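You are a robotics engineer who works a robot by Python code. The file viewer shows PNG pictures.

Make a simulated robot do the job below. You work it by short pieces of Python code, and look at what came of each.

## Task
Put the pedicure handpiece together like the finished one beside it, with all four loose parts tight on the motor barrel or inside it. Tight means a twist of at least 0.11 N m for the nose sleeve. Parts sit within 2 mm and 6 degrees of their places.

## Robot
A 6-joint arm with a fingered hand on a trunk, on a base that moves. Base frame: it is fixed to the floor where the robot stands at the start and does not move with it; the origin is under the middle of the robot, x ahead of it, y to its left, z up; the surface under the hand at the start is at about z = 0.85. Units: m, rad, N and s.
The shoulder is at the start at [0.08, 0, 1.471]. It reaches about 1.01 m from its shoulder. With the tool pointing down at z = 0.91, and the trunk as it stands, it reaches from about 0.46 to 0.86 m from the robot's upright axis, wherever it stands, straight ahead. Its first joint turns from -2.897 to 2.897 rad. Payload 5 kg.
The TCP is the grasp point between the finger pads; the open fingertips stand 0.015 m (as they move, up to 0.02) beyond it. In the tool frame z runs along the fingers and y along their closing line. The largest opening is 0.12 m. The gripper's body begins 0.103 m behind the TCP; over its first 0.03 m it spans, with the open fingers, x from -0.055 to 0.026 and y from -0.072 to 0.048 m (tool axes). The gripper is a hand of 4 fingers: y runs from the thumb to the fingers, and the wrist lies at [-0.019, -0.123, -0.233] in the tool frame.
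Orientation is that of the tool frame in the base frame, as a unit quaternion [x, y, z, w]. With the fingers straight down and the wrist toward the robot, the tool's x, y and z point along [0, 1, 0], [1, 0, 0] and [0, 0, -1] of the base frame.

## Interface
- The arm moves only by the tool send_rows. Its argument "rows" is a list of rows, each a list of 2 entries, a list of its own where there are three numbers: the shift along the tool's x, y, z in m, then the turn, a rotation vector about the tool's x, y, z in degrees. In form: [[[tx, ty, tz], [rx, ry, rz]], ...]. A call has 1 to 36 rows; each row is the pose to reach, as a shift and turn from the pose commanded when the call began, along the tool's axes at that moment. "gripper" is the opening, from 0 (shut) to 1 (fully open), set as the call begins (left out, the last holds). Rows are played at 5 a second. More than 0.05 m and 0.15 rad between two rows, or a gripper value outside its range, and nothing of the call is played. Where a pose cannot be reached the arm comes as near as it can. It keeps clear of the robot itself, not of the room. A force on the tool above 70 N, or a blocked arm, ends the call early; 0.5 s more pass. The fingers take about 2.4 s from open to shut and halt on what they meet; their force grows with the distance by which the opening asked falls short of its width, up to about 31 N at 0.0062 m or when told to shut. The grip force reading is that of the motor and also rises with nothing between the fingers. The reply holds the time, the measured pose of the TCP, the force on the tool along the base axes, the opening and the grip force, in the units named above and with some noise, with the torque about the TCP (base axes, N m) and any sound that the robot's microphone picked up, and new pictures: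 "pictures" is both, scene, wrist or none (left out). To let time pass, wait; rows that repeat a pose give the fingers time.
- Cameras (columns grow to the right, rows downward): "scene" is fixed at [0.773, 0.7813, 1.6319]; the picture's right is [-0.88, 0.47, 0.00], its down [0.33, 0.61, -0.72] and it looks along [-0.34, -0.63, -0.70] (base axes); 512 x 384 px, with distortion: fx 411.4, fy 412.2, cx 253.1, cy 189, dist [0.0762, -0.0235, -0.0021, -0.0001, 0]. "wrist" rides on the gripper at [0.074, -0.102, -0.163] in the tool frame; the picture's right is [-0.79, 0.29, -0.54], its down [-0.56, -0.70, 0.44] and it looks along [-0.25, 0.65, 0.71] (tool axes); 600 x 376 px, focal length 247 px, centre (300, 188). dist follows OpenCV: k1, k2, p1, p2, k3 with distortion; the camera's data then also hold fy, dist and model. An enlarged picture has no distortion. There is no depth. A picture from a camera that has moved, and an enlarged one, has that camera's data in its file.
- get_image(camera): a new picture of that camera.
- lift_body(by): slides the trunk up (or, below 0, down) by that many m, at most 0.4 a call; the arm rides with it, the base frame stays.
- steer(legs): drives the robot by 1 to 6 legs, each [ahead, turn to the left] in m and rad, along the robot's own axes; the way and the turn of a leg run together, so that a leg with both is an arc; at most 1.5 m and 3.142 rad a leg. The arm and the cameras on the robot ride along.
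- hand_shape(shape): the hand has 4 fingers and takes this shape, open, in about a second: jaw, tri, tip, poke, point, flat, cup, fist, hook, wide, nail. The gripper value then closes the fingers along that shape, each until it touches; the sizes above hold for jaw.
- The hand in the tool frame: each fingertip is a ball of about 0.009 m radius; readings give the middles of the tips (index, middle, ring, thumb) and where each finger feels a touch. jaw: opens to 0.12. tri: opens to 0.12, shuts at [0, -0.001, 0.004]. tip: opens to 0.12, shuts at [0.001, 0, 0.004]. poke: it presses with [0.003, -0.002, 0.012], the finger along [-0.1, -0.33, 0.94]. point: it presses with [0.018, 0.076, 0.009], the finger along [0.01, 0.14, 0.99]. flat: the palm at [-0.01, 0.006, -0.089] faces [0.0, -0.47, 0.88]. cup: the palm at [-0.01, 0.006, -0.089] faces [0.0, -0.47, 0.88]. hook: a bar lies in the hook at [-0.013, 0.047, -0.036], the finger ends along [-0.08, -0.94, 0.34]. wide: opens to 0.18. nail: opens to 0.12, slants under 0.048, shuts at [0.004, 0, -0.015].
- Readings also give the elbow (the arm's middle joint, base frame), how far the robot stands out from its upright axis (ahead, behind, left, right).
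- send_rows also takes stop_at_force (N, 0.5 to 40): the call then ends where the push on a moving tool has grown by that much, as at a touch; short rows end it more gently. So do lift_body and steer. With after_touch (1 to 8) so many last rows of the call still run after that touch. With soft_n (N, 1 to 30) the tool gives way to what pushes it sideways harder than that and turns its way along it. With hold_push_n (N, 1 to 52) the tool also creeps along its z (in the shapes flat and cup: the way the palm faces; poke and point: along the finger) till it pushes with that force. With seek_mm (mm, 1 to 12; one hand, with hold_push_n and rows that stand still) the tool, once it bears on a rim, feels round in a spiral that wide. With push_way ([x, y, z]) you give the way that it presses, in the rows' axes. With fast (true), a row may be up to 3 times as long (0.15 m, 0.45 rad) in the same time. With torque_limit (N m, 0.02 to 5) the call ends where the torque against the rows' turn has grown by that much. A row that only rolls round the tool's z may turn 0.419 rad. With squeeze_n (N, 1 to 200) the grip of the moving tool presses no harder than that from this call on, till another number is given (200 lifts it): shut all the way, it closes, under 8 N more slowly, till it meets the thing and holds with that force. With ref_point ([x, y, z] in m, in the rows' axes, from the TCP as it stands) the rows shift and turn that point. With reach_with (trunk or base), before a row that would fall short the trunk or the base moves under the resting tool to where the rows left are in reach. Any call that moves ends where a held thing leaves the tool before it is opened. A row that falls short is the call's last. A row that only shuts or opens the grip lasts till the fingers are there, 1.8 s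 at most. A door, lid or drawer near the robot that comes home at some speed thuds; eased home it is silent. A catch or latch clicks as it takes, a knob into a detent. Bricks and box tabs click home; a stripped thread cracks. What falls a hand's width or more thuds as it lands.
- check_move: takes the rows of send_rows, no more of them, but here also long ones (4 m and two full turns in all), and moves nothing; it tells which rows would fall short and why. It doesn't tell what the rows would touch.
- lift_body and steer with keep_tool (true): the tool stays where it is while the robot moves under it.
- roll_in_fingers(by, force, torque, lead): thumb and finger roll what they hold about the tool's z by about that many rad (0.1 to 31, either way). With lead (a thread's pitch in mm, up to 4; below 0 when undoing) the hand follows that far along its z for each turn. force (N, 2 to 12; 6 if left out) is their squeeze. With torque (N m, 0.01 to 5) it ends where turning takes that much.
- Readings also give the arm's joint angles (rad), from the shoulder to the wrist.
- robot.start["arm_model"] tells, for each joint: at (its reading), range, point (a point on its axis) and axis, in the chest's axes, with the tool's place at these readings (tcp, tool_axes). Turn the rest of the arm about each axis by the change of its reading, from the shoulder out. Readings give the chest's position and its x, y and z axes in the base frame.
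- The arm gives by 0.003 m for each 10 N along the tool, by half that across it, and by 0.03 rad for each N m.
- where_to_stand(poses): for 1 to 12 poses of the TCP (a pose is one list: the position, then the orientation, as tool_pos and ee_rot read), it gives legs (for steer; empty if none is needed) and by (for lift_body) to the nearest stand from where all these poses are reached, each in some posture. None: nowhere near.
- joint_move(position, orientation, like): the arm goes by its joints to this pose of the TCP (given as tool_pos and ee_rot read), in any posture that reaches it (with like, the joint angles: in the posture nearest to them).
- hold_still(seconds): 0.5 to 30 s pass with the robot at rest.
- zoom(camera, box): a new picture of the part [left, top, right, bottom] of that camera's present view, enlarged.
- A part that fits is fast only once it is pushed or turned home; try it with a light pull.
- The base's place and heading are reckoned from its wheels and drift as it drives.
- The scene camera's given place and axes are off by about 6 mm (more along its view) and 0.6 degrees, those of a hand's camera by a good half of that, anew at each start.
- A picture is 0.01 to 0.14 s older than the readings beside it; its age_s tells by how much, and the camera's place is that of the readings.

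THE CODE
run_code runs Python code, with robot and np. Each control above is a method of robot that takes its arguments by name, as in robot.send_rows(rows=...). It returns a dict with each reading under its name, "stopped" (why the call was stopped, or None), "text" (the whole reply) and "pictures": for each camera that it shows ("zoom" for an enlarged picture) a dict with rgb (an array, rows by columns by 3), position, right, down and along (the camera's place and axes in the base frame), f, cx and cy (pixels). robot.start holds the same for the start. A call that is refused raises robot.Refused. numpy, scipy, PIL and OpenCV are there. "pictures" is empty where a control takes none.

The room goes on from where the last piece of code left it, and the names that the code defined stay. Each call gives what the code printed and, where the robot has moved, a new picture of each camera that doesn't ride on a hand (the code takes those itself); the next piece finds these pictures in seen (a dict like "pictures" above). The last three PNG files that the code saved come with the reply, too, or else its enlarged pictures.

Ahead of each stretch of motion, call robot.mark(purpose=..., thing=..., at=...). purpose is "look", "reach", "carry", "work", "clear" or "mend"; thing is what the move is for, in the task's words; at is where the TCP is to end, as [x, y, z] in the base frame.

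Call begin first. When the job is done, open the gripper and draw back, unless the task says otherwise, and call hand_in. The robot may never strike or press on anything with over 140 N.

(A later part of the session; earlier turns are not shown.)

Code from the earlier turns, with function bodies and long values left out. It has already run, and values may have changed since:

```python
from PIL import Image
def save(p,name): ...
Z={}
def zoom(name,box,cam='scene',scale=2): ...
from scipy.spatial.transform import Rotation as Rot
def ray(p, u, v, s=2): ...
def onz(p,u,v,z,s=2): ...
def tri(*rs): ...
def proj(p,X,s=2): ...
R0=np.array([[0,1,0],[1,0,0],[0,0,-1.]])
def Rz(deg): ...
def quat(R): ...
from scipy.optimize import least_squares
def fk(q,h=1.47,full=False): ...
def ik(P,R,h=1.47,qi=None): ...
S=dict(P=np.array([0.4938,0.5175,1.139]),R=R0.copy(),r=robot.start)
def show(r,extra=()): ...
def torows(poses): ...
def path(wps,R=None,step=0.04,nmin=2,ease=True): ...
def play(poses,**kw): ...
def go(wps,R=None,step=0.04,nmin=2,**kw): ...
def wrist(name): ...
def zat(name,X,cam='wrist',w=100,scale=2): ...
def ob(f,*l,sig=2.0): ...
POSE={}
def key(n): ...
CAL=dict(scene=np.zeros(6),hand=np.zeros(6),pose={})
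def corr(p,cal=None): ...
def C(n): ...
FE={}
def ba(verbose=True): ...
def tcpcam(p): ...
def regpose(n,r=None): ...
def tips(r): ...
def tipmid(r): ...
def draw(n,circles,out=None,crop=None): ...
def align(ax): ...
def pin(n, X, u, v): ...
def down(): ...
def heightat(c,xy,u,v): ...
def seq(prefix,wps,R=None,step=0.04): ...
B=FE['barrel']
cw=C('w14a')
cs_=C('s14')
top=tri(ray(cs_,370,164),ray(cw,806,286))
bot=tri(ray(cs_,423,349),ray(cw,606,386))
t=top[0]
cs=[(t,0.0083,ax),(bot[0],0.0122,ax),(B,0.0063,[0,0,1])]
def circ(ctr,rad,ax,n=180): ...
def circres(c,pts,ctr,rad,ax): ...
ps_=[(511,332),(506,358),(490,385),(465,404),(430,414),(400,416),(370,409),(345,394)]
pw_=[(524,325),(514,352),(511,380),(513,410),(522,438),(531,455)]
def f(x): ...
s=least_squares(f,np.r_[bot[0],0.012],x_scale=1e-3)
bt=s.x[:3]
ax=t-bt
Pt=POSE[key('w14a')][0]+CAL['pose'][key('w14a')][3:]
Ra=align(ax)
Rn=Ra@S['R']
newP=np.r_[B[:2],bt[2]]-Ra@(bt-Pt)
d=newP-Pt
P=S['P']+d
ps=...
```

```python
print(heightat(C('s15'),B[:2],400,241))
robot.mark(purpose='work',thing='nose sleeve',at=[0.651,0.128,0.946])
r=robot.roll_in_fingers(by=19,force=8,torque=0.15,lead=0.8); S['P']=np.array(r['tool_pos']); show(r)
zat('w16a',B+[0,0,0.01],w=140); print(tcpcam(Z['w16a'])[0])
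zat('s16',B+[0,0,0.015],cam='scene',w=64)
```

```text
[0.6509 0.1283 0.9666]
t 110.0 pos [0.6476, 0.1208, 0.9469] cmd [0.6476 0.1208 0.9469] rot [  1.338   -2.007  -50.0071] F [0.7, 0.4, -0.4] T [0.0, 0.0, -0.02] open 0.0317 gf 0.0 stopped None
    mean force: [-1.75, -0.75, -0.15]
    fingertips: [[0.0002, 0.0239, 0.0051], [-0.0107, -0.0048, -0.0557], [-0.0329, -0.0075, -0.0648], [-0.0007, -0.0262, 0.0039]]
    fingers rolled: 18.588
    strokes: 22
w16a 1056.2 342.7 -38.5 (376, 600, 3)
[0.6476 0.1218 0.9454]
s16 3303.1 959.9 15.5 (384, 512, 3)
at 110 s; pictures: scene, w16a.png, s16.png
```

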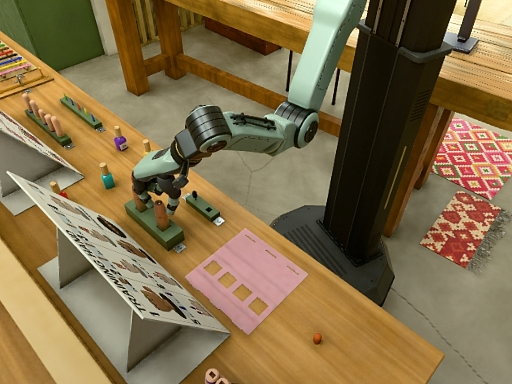

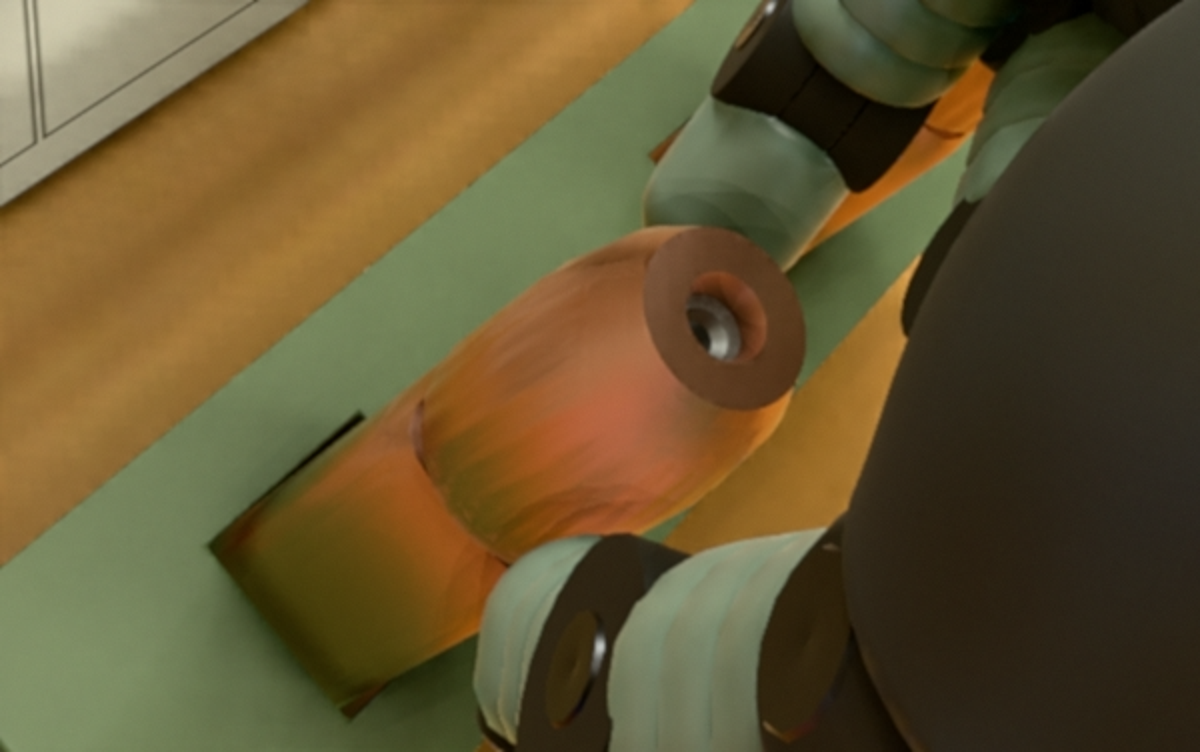

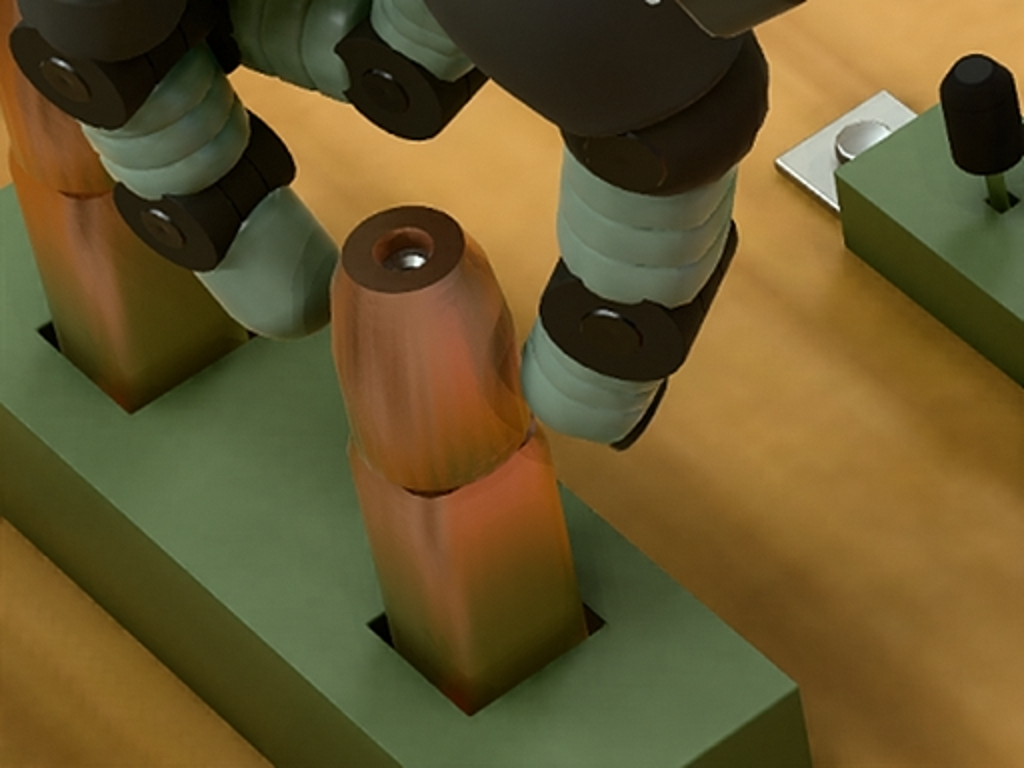

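```python
print(r['text'])
print(heightat(C('s16'),B[:2],404,249), heightat(C('s15'),B[:2],400,241))
regpose('w16a'); cw=C('w16a'); T=tri(ray(C('s16'),404,249),ray(cw,725,318)); print(T)
Pt,Rt_=POSE[key('w16a')]; print(Rt_.T@(T[0]-Pt))
im=Image.new('RGB',(1200,900))
im.paste(Image.open('s15.png').crop((320,170,580,560)).resize((400,600),Image.BICUBIC),(0,0))
im.paste(Image.open('s16.png').crop((320,170,580,560)).resize((400,600),Image.BICUBIC),(400,0))
im.paste(Image.open('a.png').crop((260,140,480,470)).resize((400,600),Image.BICUBIC),(800,0))
im.crop((0,0,1200,600)).save('cmp.png')
```

```text
t: 110.0
tool_pos: [0.6476, 0.1208, 0.9469]
ee_rot: [0.94, 0.342, 0.02, 0.004]
contact_force: [0.7, 0.4, -0.4]
mean force: [-1.75, -0.75, -0.15]
ft_torque: [0.0, 0.0, -0.02]
opening: 0.0317
gripper_force: 0.0
shape: tip
fingertips: [[0.0002, 0.0239, 0.0051], [-0.0107, -0.0048, -0.0557], [-0.0329, -0.0075, -0.0648], [-0.0007, -0.0262, 0.0039]]
joint angles: [-0.407, 0.424, 0.0, 1.742, -0.653, -1.845, 1.007]
elbow: [0.2655, 0.0799, 1.0191]
trunk travel left (down, up): [-0.652, 0.188]
robot x, y, heading: [0.0009, 0.0025, -0.001]
stands out: [0.694, 0.296, 0.338, 0.338]
chest position: [0.0007, 0.0001, 1.3737]
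chest axes: [[1.0, 0.0, -0.0001], [0.0, 1.0, -0.0001], [0.0001, 0.0001, 1.0]]
fingers rolled: 18.588
strokes: 22
[0.6506 0.1284 0.9649] [0.6509 0.1283 0.9666]
(array([0.651 , 0.131 , 0.9674]), [np.float64(4.490904634592575e-05), np.float64(4.4909046345745235e-05)])
[ 0.0093 -0.0044 -0.0218]
at 110 s; pictures: cmp.png
```

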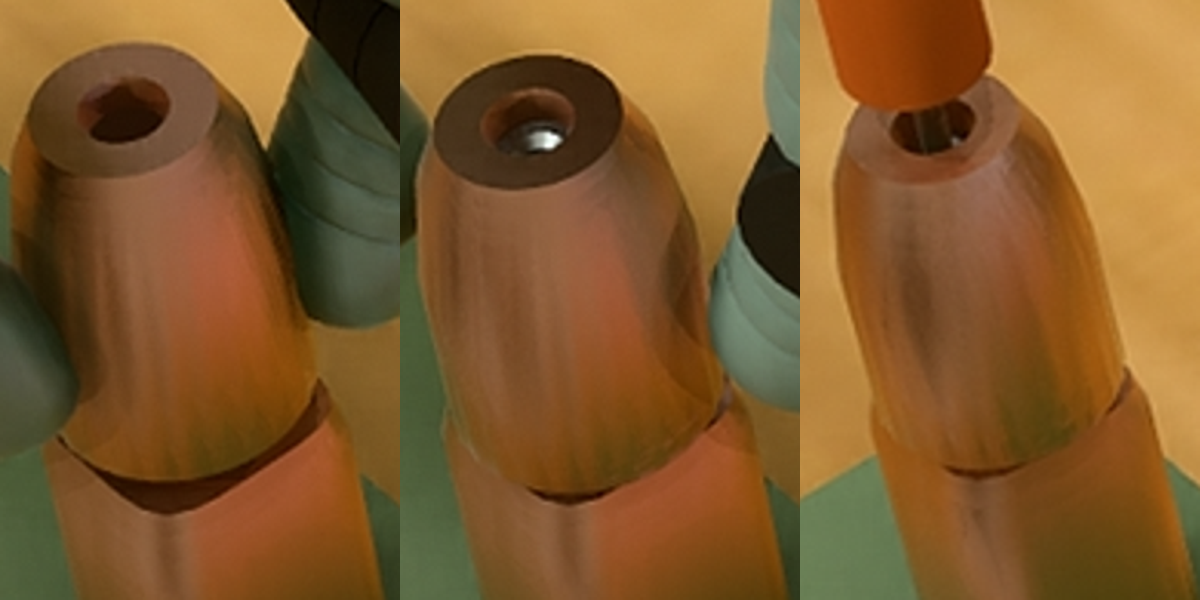

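```python
S['R']=Rot.from_quat(r['ee_rot']).as_matrix(); S['P']=np.array(r['tool_pos'])
robot.mark(purpose='reach',thing='nose sleeve',at=[0.651,0.128,0.946])
tgt=np.array([0.6512,0.1284,0.9465]); Rt=Rz(15)@R0
rv=Rot.from_matrix(Rt@S['R'].T).as_rotvec()
fr=[0.03,0.1,0.2,0.32,0.44,0.56,0.68,0.8,0.9,0.97,1]; fp=[0.3,0.7,0.95]+[1]*8
ps=[(S['P']+(tgt-S['P'])*b,Rot.from_rotvec(rv*a).as_matrix()@S['R']) for a,b in zip(fr,fp)]
r=play(ps)
zat('w17a',B+[0,0,0.01],w=140); regpose('w17a'); print(POSE[key('w17a')][0])
zat('s17',B+[0,0,0.015],cam='scene',w=64)
```

```text
t 112.6 pos [0.6523, 0.1276, 0.9455] cmd [0.6512 0.1284 0.9465] rot [ 0.0813 -0.0813 14.7929] F [-0.5, -0.8, -0.2] T [0.02, -0.01, 0.03] open 0.0317 gf 0.1 stopped None
    fingertips: [[0.0002, 0.0239, 0.0051], [-0.0107, -0.0048, -0.0557], [-0.0329, -0.0075, -0.0648], [-0.0007, -0.0262, 0.0039]]
    joints allow a turn about the tool's z of: [1.396, -1.396]
w17a 1056.2 321.4 -34.2 (376, 600, 3)
[0.6525 0.1257 0.9452]
s17 3303.1 959.9 15.5 (384, 512, 3)
at 113 s; pictures: scene, w17a.png, s17.png
```

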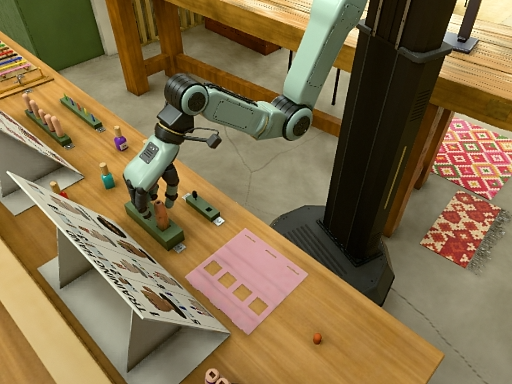

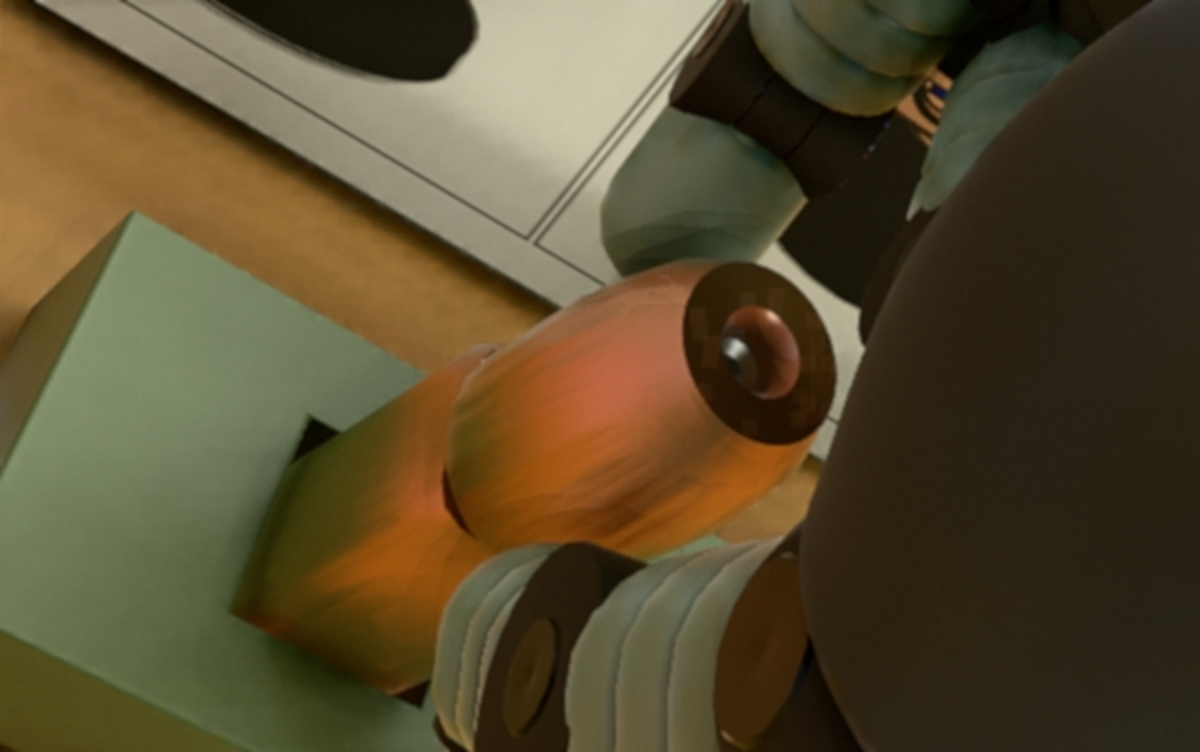

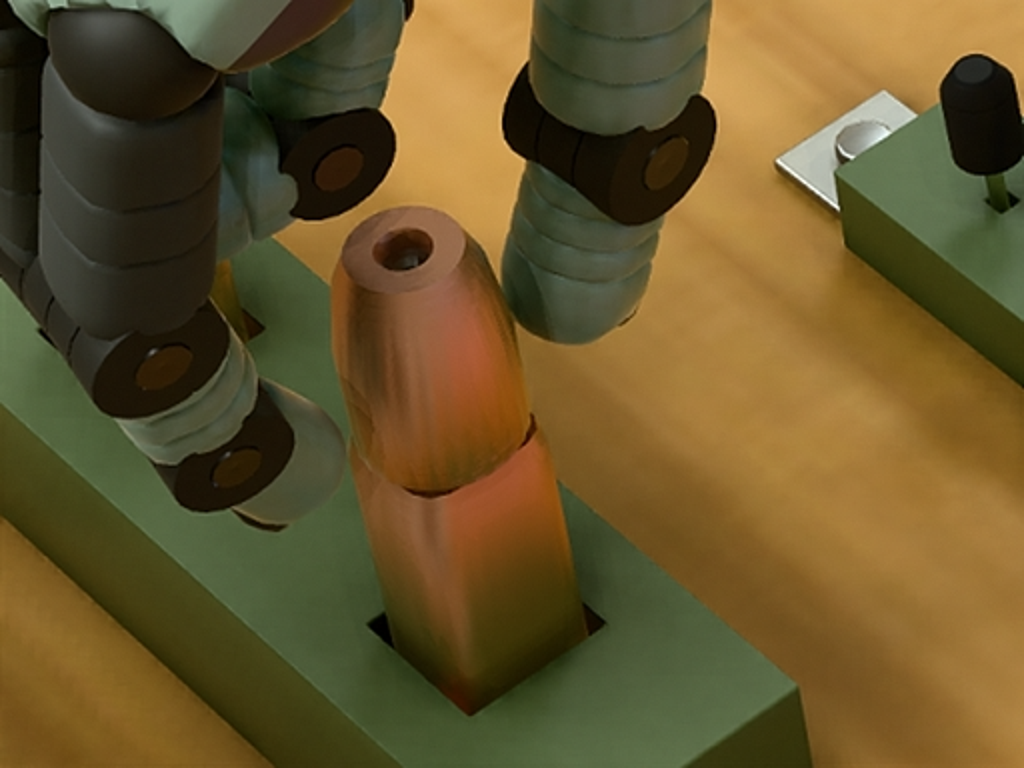

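```python
def intool(n,u,v,zt):
    c=corr(Z[n],dict(CAL,pose={})); P,R=tcpcam(Z[n]); o,d=ray(c,u,v); o=R.T@(o-P); d=R.T@d; return o+d*(zt-o[2])/d[2]
print(intool('w15a',760,320,-0.0197),intool('w14a',806,286,-0.0197))
for zt in (-0.0185,-0.0195,-0.0205): print(intool('w17a',760,352,zt))
c=C('s17'); Pt,Rt_=POSE[key('w17a')]
a=onz(c,280,455,0.9405); b=onz(c,574,275,0.9415); print(a,b,(a+b)/2)
```

```text
[ 0.0002  0.0018 -0.0197] [ 0.0001  0.0016 -0.0197]
[-0.0003  0.     -0.0185]
[ 0.0002 -0.0007 -0.0195]
[ 0.0007 -0.0014 -0.0205]
[0.6746 0.1342 0.9405] [0.6266 0.1214 0.9415] [0.6506 0.1278 0.941 ]
at 113 s; pictures: none, as the robot has not moved
```

```python
robot.mark(purpose='work',thing='nose sleeve',at=[0.651,0.128,0.946])
r=play([(S['P'],S['R'])],gripper=0,squeeze_n=16)
Rstart=S['R'].copy(); Pc=S['P'].copy()
ps=[(Pc,Rz(-a)@Rstart) for a in np.arange(3,61,3)]
r=robot.send_rows(rows=torows(ps),torque_limit=0.15)
if r['stopped']: S['R']=Rot.from_quat(r['ee_rot']).as_matrix()
else: S['R']=ps[-1][1]
show(r)
zat('w18a',B+[0,0,0.01],w=140)
zat('s18',B+[0,0,0.015],cam='scene',w=64)
```

```text
t 114.1 pos [0.6521, 0.1277, 0.9452] cmd [0.6512 0.1284 0.9465] rot [ 0.1625  0.     14.7022] F [0.3, -0.8, 0.2] T [0.03, -0.03, 0.01] open 0.0206 gf 7.4 stopped None
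    mean force: [-0.13, 0.22, -0.08]
    fingertips: [[0.0017, 0.0196, 0.0039], [-0.0112, -0.0047, -0.0633], [-0.0334, -0.0068, -0.0727], [0.0001, -0.0172, 0.0027]]
    touch: [[0.0001, 0.0131, 0.0046], -, -, [-0.001, -0.0103, 0.004]]
    joints allow a turn about the tool's z of: [1.396, -1.396]
t 117.3 pos [0.6516, 0.1277, 0.9467] cmd [0.6512 0.1284 0.9465] rot [  0.3247  -0.3247 -12.6624] F [0.8, -0.5, 0.9] T [0.0, 0.01, 0.19] open 0.0177 gf 16.0 stopped stopped in row 10: the torque grew by the amount asked; the commanded pose is now the measured one
    fingertips: [[0.0017, 0.0165, 0.0045], [-0.0115, -0.0028, -0.0693], [-0.0325, -0.0053, -0.0776], [-0.0033, -0.0177, 0.0026]]
    touch: [[0.0004, 0.012, 0.0051], -, -, [-0.0012, -0.012, 0.0032]]
    joints allow a turn about the tool's z of: [0.873, -1.92]
    stopped in row 10: the torque grew by the amount asked; the commanded pose is now the measured one
w18a 1056.2 308.5 -34.2 (376, 600, 3)
s18 3303.1 959.9 15.5 (384, 512, 3)
at 117 s; pictures: scene, w18a.png, s18.png
```

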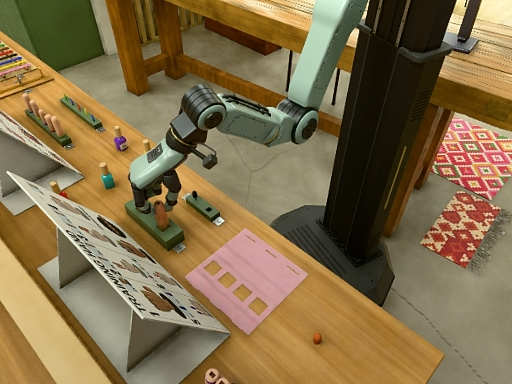

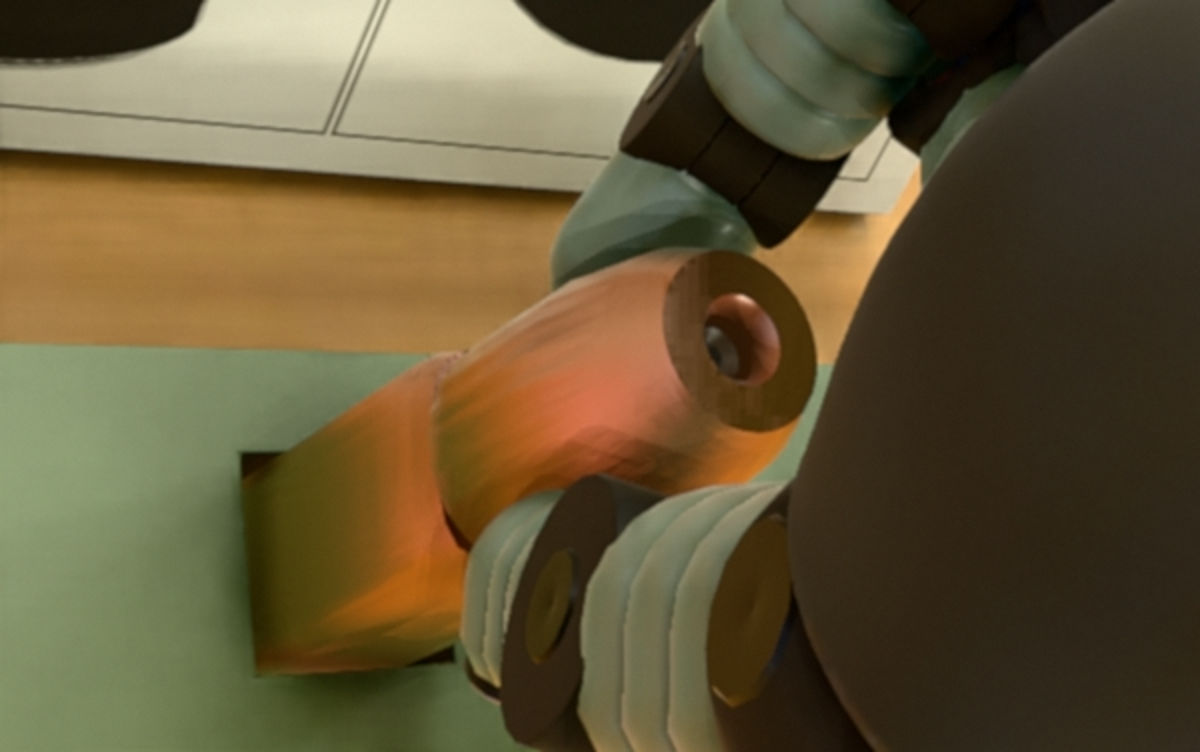

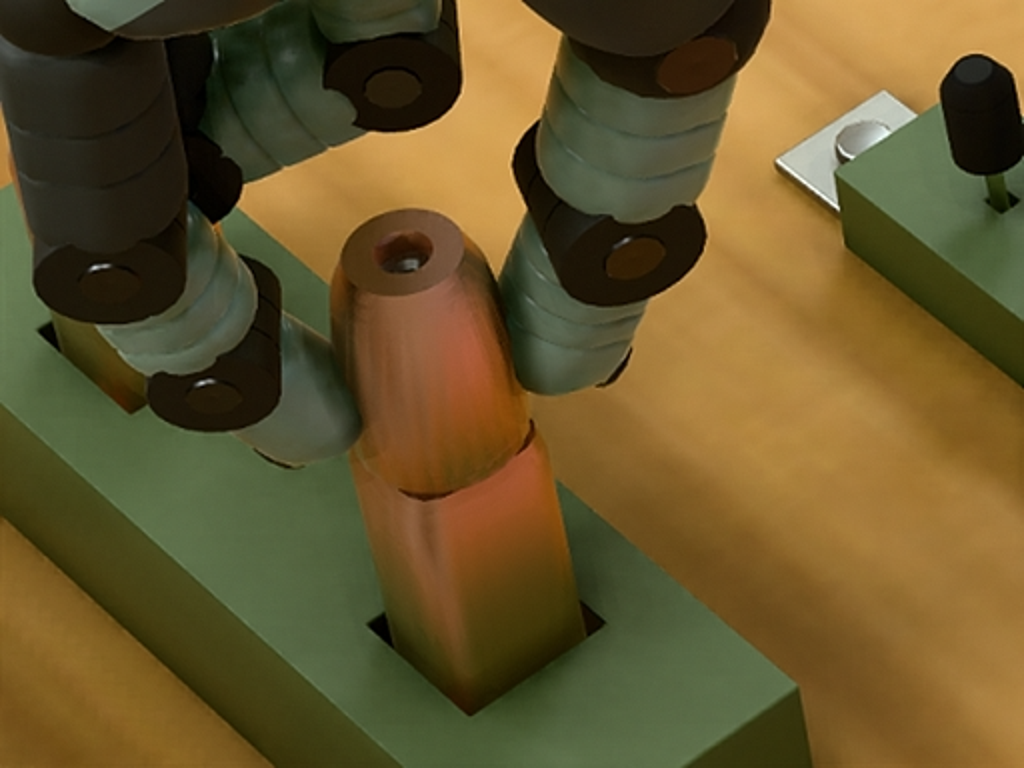

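```python
S['P']=np.array(r['tool_pos'])
robot.mark(purpose='clear',thing='nose sleeve',at=[0.651,0.128,0.99])
P=S['P'].copy()
r=play([(P+[0,0,z],S['R']) for z in (0.0,0.003,0.012,0.028,0.044)],gripper=0.26)
M=FE['mandrel'].copy()
robot.mark(purpose='reach',thing='mandrel',at=[M[0],M[1],0.889])
RM=Rot.from_euler('y',-3,degrees=True).as_matrix()@R0
r=go([[0.60,0.115,0.988],[0.555,0.076,0.955],[M[0]+0.001,M[1],0.92]],R=RM,step=0.03)
zat('w19a',M+[0,0,-0.005],w=120); regpose('w19a'); print(POSE[key('w19a')][0])
zat('s19',M+[0,0,0.0],cam='scene',w=64)
zat('s19b',B+[0,0,0.04],cam='scene',w=80)
```

```text
t 119.6 pos [0.6507, 0.1269, 0.9899] cmd [0.6516 0.1277 0.9907] rot [  0.3248  -0.3248 -13.074 ] F [0.1, 0.3, -0.4] T [0.02, 0.01, 0.02] open 0.0307 gf 0.0 stopped None
    fingertips: [[0.0017, 0.0251, 0.0053], [-0.0115, -0.005, -0.0564], [-0.0326, -0.0083, -0.0662], [0.0003, -0.0256, 0.0029]]
    joints allow a turn about the tool's z of: [0.698, -1.745]
t 121.4 pos [0.547, 0.0693, 0.9173] cmd [0.5475 0.0663 0.92  ] rot [-0.081  -2.6738 -0.4862] F [0.0, -0.6, -0.7] T [0.0, 0.01, -0.01] open 0.0307 gf 0.1 stopped None
    fingertips: [[0.0017, 0.0251, 0.0053], [-0.0115, -0.005, -0.0564], [-0.0326, -0.0083, -0.0662], [0.0003, -0.0256, 0.0029]]
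    joints allow a turn about the tool's z of: [1.047, -1.396]
w19a 1236.0 360.0 -124.5 (376, 600, 3)
[0.5452 0.0698 0.9168]
s19 3297.6 688.5 151.7 (384, 512, 3)
s19b 2641.6 831.1 102.3 (384, 512, 3)
at 121 s; pictures: scene, w19a.png, s19.png, s19b.png
```

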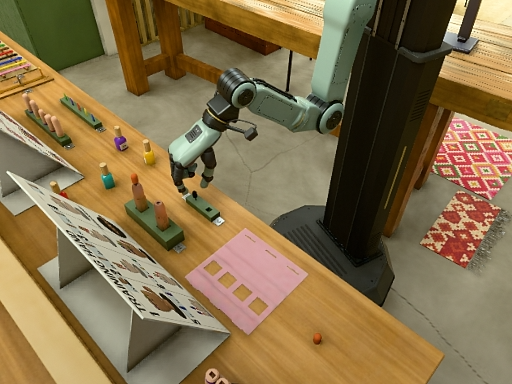

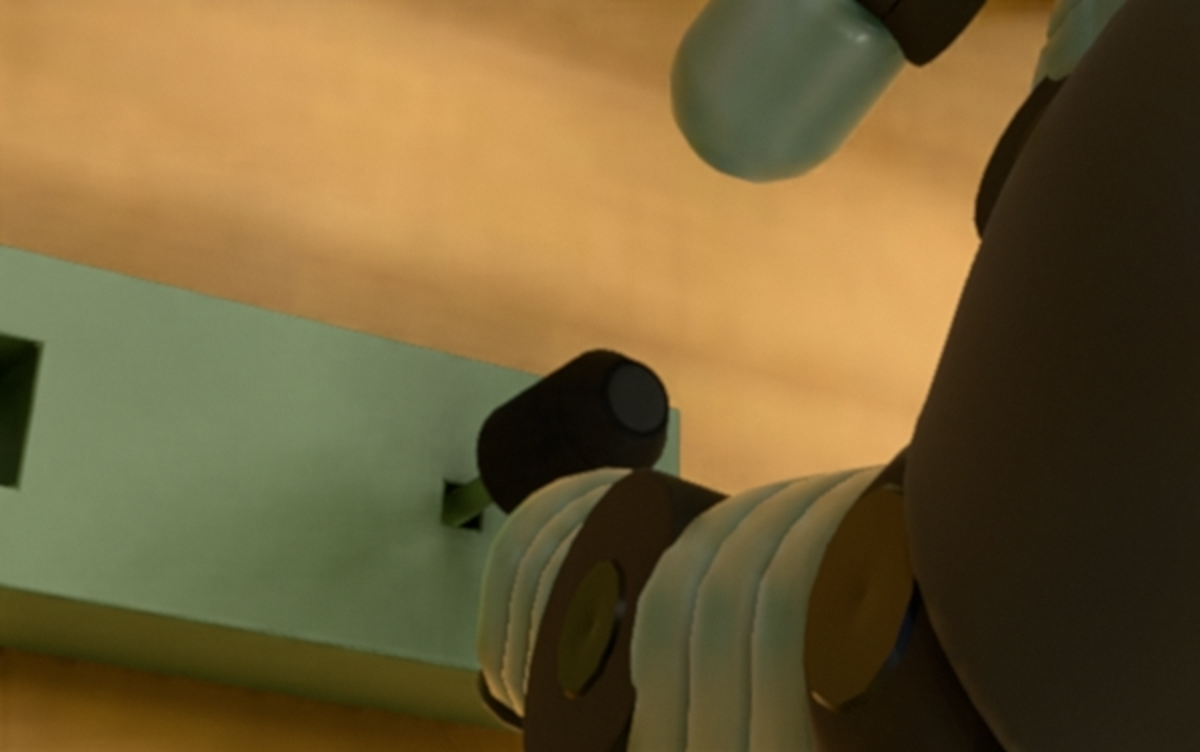

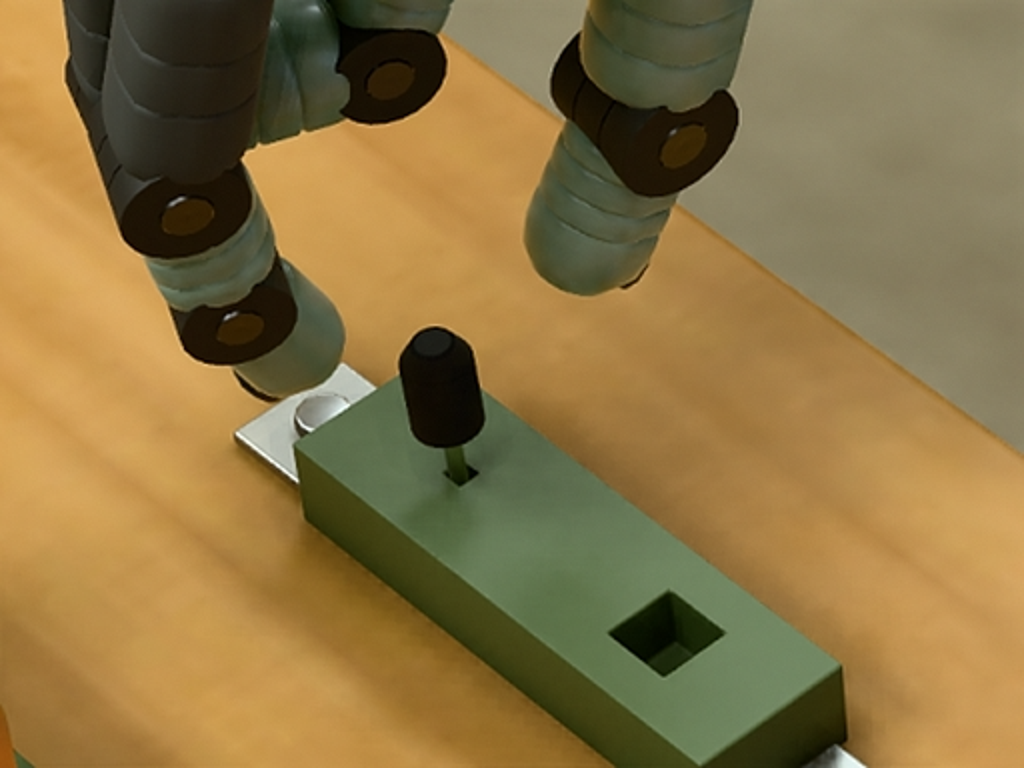

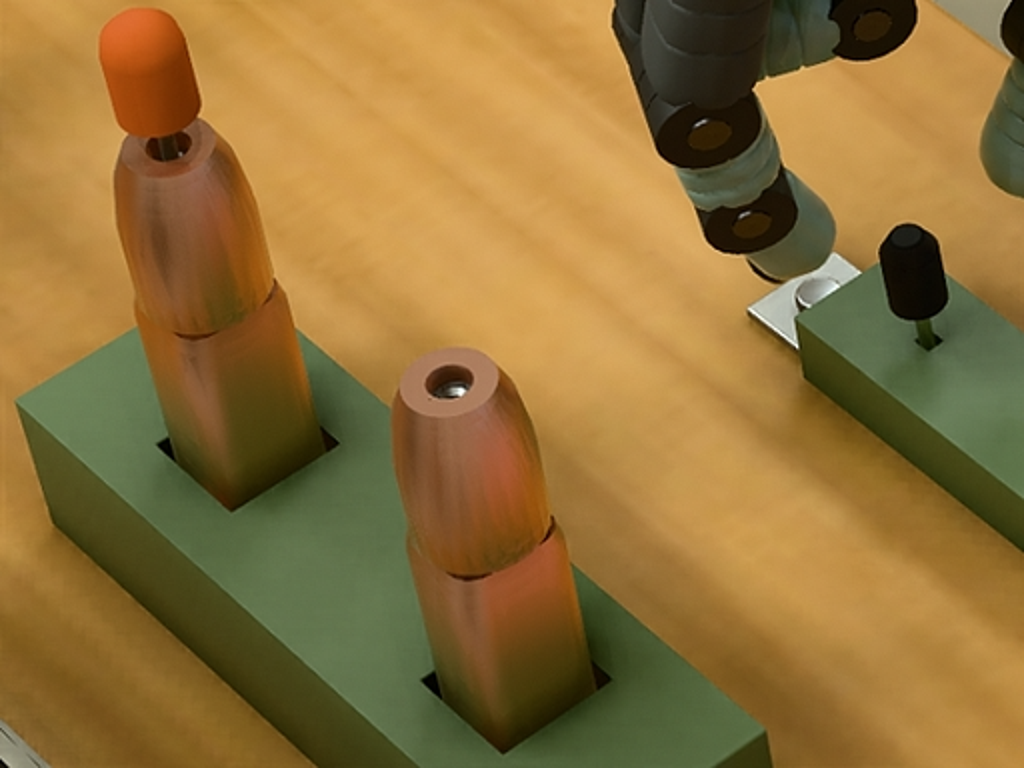

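```python
ob('mandrel',('w19a',636,398),('s19',433,342)); ob('sc3',('w19a',679,410),('s19',294,445))
ob('mhole',('s19',461,474),('w19a',463,506)); ob('ph',('s19',667,676),('w19a',43,341)) if False else None
ba(False); k=key('w19a'); print(CAL['pose'][k]); M=FE['mandrel']; print(M,FE['mhole'])
Pt=POSE[k][0]+CAL['pose'][k][3:]; print(Pt)
c=C('s19'); hb=tri(ray(c,447,419),ray(C('w19a'),532,458)); print(hb)
print(heightat(c,M[:2],447,419),heightat(c,M[:2],437,365))
cs=[(M,0.003,[0,0,1]),(M-[0,0,0.005],0.006,[0,0,1]),(M-[0,0,0.018],0.006,[0,0,1])]
draw('s19',cs,crop=[330,280,560,520]);draw('w19a',cs,crop=[400,300,720,560])
```

```text
[-0.     -0.0001  0.      0.0006 -0.0001  0.0004]
[0.5464 0.0659 0.8976] [0.5447 0.066  0.8672]
[0.5458 0.0697 0.9172]
(array([0.5458, 0.0661, 0.8802]), [np.float64(8.779043344954835e-05), np.float64(8.779043344960445e-05)])
[0.5458 0.0661 0.8802] [0.5462 0.0659 0.8924]
at 121 s; pictures: s19_o.png, w19a_o.png
```

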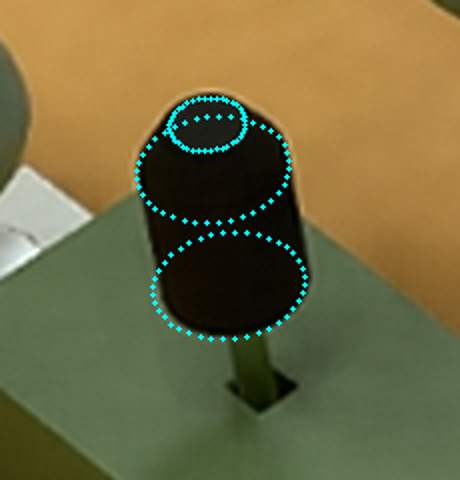

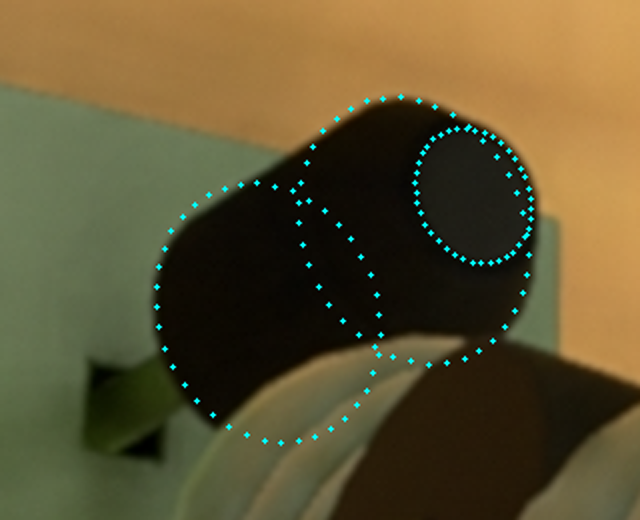

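```python
r=go([S['P']+[-0.001,-0.0028,-0.0265]],step=0.012,gripper=0.2)
print(tipmid(r))
zat('w20a',M+[0,0,-0.01],w=100); regpose('w20a'); print(POSE[key('w20a')][0])
zat('s20',M+[0,0,-0.005],cam='scene',w=64)
```

```text
t 122.4 pos [0.5464, 0.0653, 0.8928] cmd [0.5465 0.0635 0.8935] rot [-0.081  -2.6738 -0.6482] F [1.0, 0.2, -0.2] T [0.03, -0.02, 0.01] open 0.0229 gf 0.0 stopped None
    fingertips: [[0.0011, 0.0214, 0.0048], [-0.0108, -0.0048, -0.0555], [-0.0338, -0.0079, -0.0652], [0.0004, -0.0217, 0.0023]]
    joints allow a turn about the tool's z of: [1.222, -1.571]
[0.5464 0.066  0.8892]
w20a 1475.3 329.8 -137.3 (376, 600, 3)
[0.5469 0.0647 0.8912]
s20 3297.6 688.5 136.1 (384, 512, 3)
at 122 s; pictures: scene, w20a.png, s20.png
```

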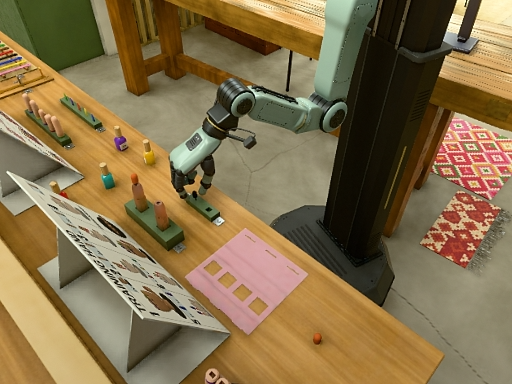

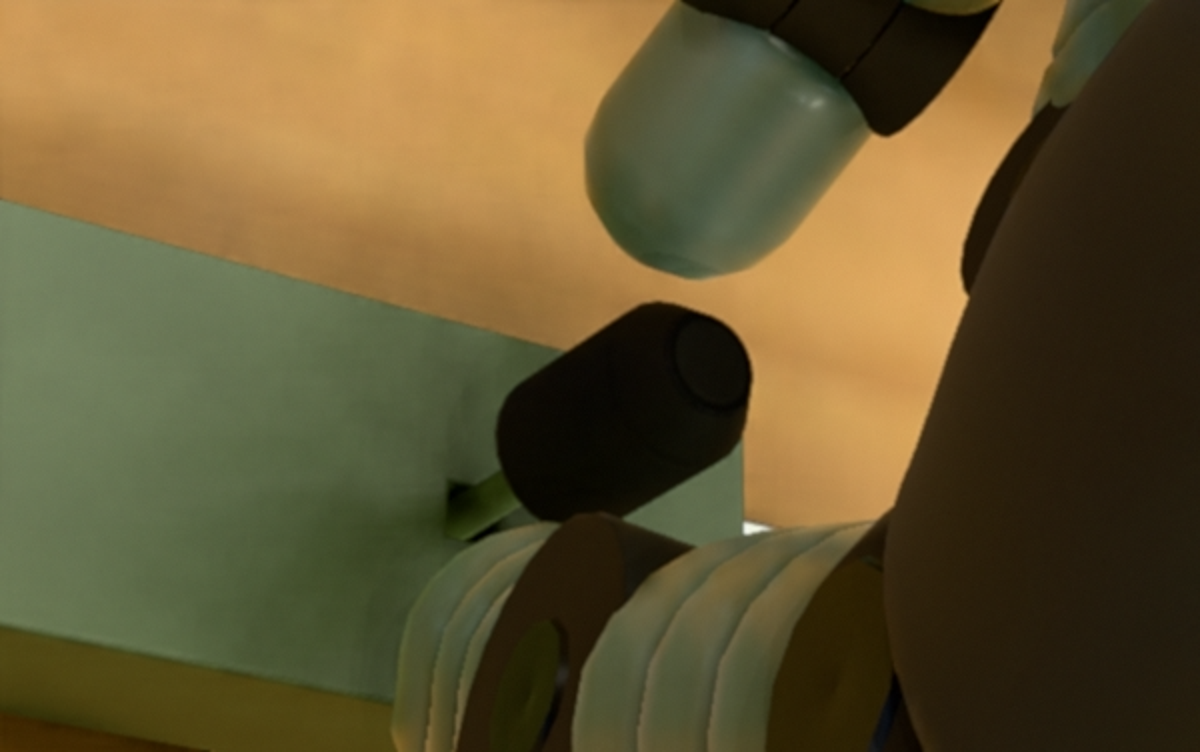

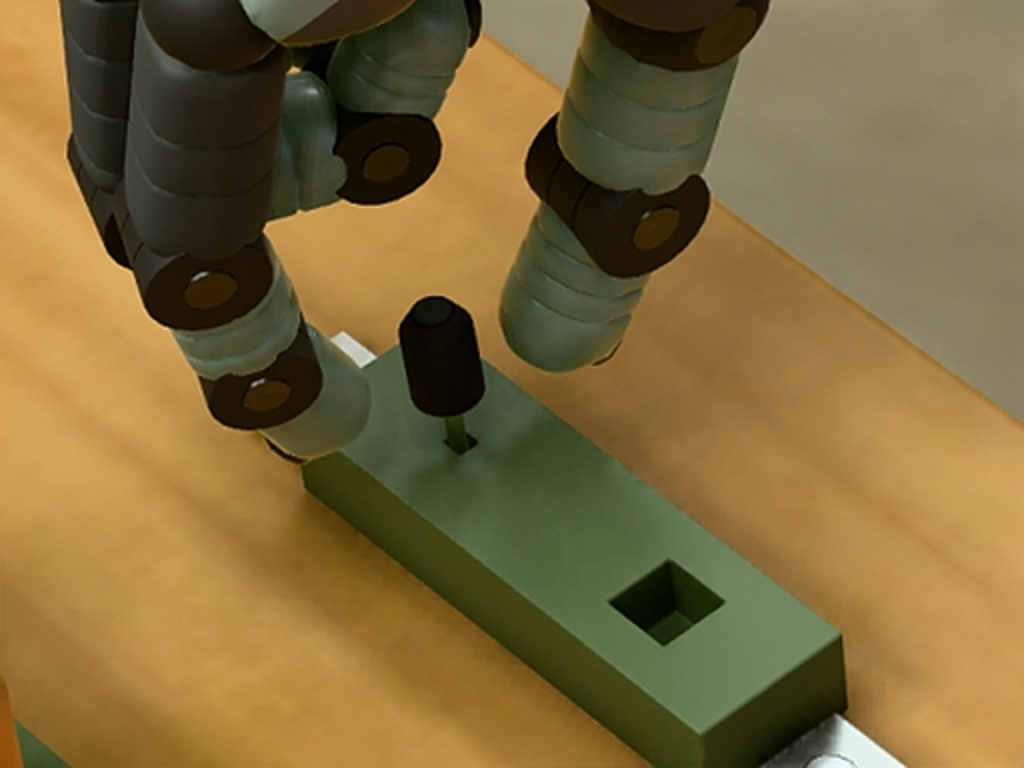

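```python
cw,e=pin('w20a',M,711,361); Pt,Rt_=POSE[key('w20a')]; print(e)
for zt in (-0.005,-0.006,-0.007): print(intool('w20a',711,361,zt),intool('w20a',570,448,zt+0.018))
print('spindle held',intool('w4a',700,335,-0.0046),intool('w5a',802,273,-0.0046), 'before',intool('w3a',688,350,-0.0048))
X,e=tri(ray(C('s20'),308,398),ray(cw,695,168)); print(X,e)
a=onz(C('s20'),308,398,0.888);b=onz(C('s20'),564,310,0.888); print(a,b,(a+b)/2)
```

```text
[-0.0001  0.0006 -0.0004]
[-0.0003  0.001  -0.005 ] [-0.0004 -0.0001  0.013 ]
[ 0.0002  0.0003 -0.006 ] [-0.     -0.0007  0.012 ]
[ 0.0006 -0.0003 -0.007 ] [ 0.0004 -0.0013  0.011 ]
spindle held [ 0.0009  0.0025 -0.0046] [ 0.0016  0.0022 -0.0046] before [ 0.0012  0.0001 -0.0048]
[0.568  0.0657 0.8873] [np.float64(0.0007836130830673138), np.float64(0.0007836130830671873)]
[0.5684 0.0654 0.888 ] [0.5249 0.0661 0.888 ] [0.5466 0.0658 0.888 ]
at 122 s; pictures: none, as the robot has not moved
```

```python
r=play([(S['P'],S['R'])]*2,gripper=0,squeeze_n=16)
zat('s21',M+[0,0,-0.005],cam='scene',w=64)
if r['gripper_force']>10 and r['opening']>0.003:
    robot.mark(purpose='carry',thing='mandrel',at=[0.650,0.128,0.985])
    P=S['P'].copy()
    pre=[(P+[0,0,z],S['R']) for z in (0.003,0.009,0.018,0.03)]
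    ps=seq(pre,[[0.556,0.078,0.97],[0.60,0.112,1.012],[0.650,0.127,1.014]],step=0.03)
    r=play(ps)
    zat('w22a',B+[0,0,0.055],w=120); regpose('w22a'); print(POSE[key('w22a')][0])
    zat('s22',B+[0,0,0.05],cam='scene',w=64)
```

```text
t 124.1 pos [0.5464, 0.0654, 0.8931] cmd [0.5465 0.0635 0.8935] rot [-0.081  -2.6738 -0.6482] F [-0.4, -0.2, 0.2] T [0.03, 0.02, -0.01] open 0.0072 gf 16.2 stopped None
    mean force: [-0.49, -0.02, 0.02]
    fingertips: [[0.0019, 0.0115, 0.0055], [-0.0112, -0.004, -0.0648], [-0.0334, -0.0065, -0.0742], [-0.0006, -0.0133, 0.0022]]
    touch: [[0.0015, 0.0064, 0.0039], -, -, [0.0002, -0.0058, 0.0039]]
    joints allow a turn about the tool's z of: [1.222, -1.571]
s21 3297.6 688.5 136.1 (384, 512, 3)
t 127.0 pos [0.6497, 0.1286, 1.0144] cmd [0.65  0.127 1.014] rot [ 0.     -2.7548 -0.4861] F [0.7, 0.5, 0.1] T [0.03, -0.03, 0.02] open 0.0073 gf 15.7 stopped None
    fingertips: [[0.0019, 0.0115, 0.0055], [-0.0116, -0.0017, -0.0691], [-0.0327, -0.0058, -0.0778], [-0.0004, -0.0115, 0.003]]
    touch: [[0.0013, 0.0059, 0.004], -, -, [-0.0001, -0.0052, 0.0036]]
    joints allow a turn about the tool's z of: [0.873, -1.396]
w22a 1236.0 380.0 -119.5 (376, 600, 3)
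[0.6505 0.1287 1.0129]
s22 3303.1 983.6 103.8 (384, 512, 3)
at 127 s; pictures: scene, s21.png, w22a.png, s22.png
```

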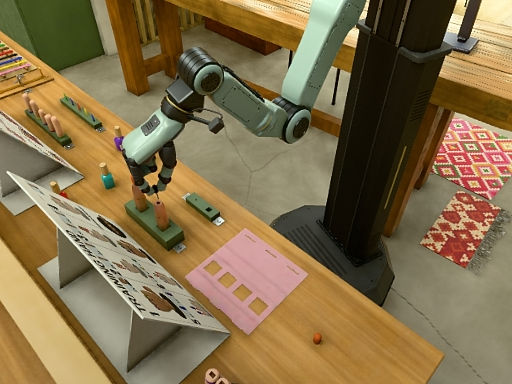

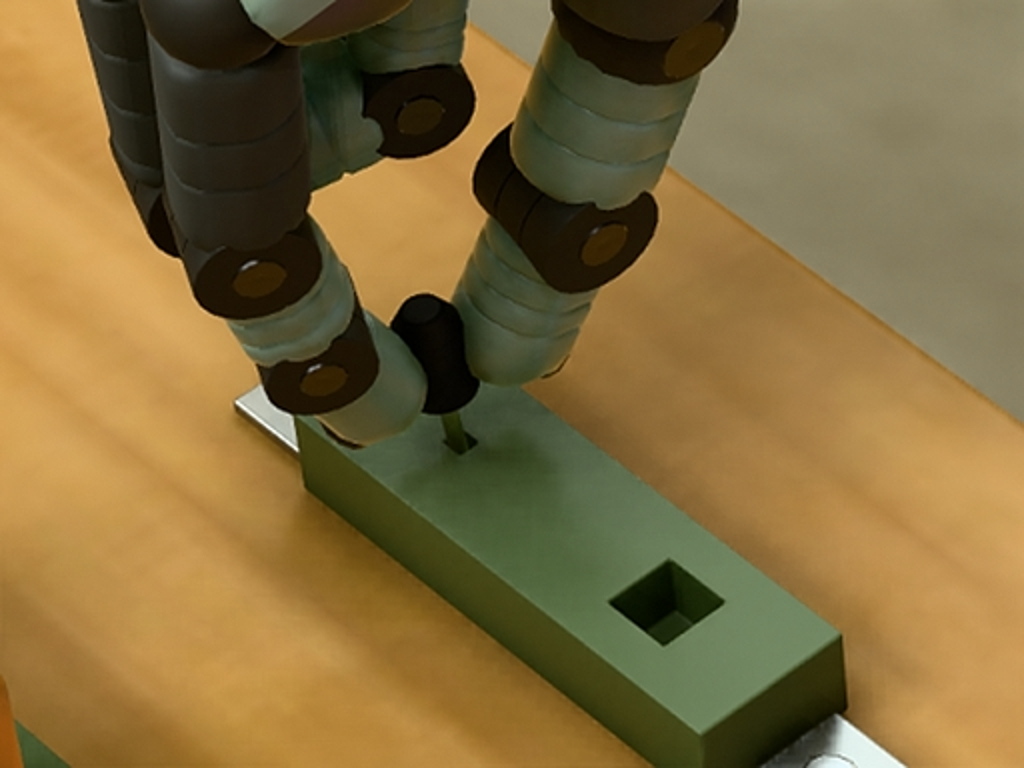

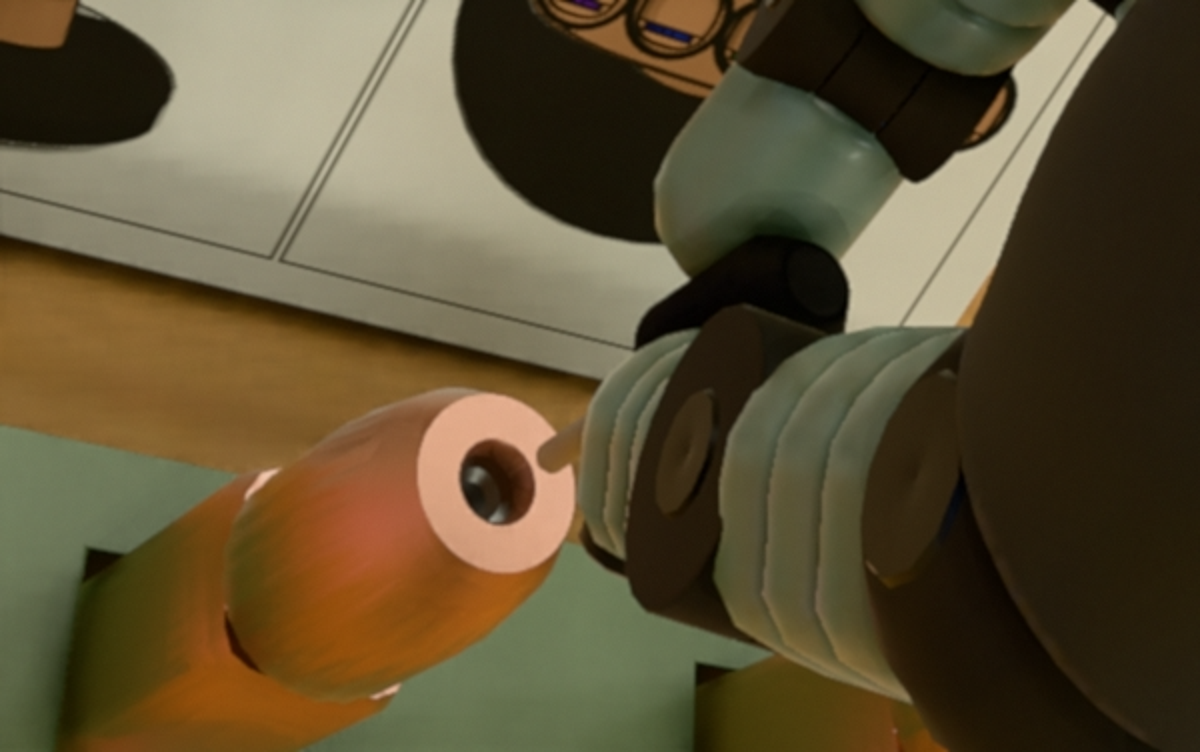

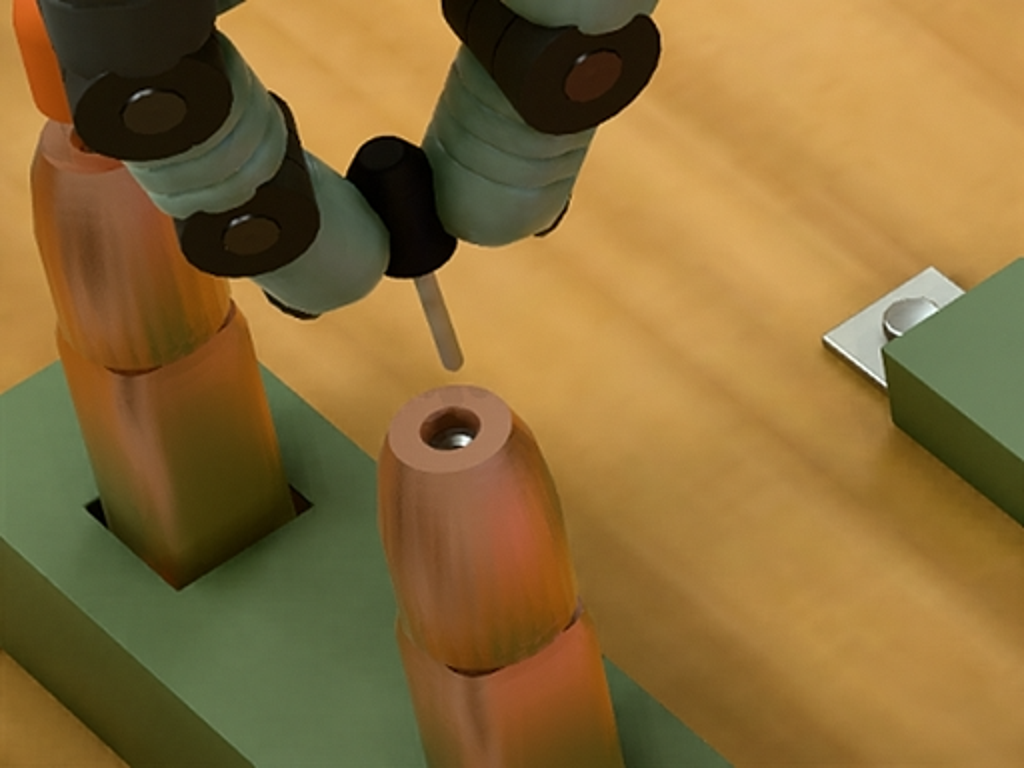

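```python
ob('mynose',('w22a',497,482),('s22',450,428)); ba(False); k=key('w22a')
N2=FE['mynose']; print(N2,CAL['pose'][k], heightat(C('s22'),B[:2],450,428))
N2=heightat(C('s22'),B[:2],450,428)
cw,e=pin('w22a',N2,497,482); print(e); cs_=C('s22')
top=tri(ray(cs_,381,153),ray(cw,815,282)); tip=tri(ray(cs_,454,364),ray(cw,548,458)); print(top,tip)
ax=top[0]-tip[0]; print(np.linalg.norm(ax),np.degrees(ax[:2]/ax[2]),tip[0]-N2)
a=ax/np.linalg.norm(ax)
cs=[(top[0],0.003,a),(top[0]-a*0.018,0.006,a),(tip[0],0.0015,a),(tip[0]+a*0.012,0.0015,a),(N2,0.004,[0,0,1])]
draw('s22',cs,crop=[300,110,560,500]);draw('w22a',cs,crop=[400,200,880,600])
```

```text
[0.651  0.1279 0.9644] [ 0.0001  0.0001 -0.     -0.0003  0.0003 -0.0003] [0.6509 0.1283 0.9645]
[-0.      0.0003 -0.0001]
(array([0.652 , 0.1287, 1.0182]), [np.float64(3.559774804805956e-05), np.float64(3.559774804806814e-05)]) (array([0.6488, 0.1294, 0.9772]), [np.float64(0.00013669602673181696), np.float64(0.0001366960267319586)])
0.04115023412916354 [ 4.51   -0.8832] [-0.0022  0.001   0.0127]
at 127 s; pictures: s22_o.png, w22a_o.png
```

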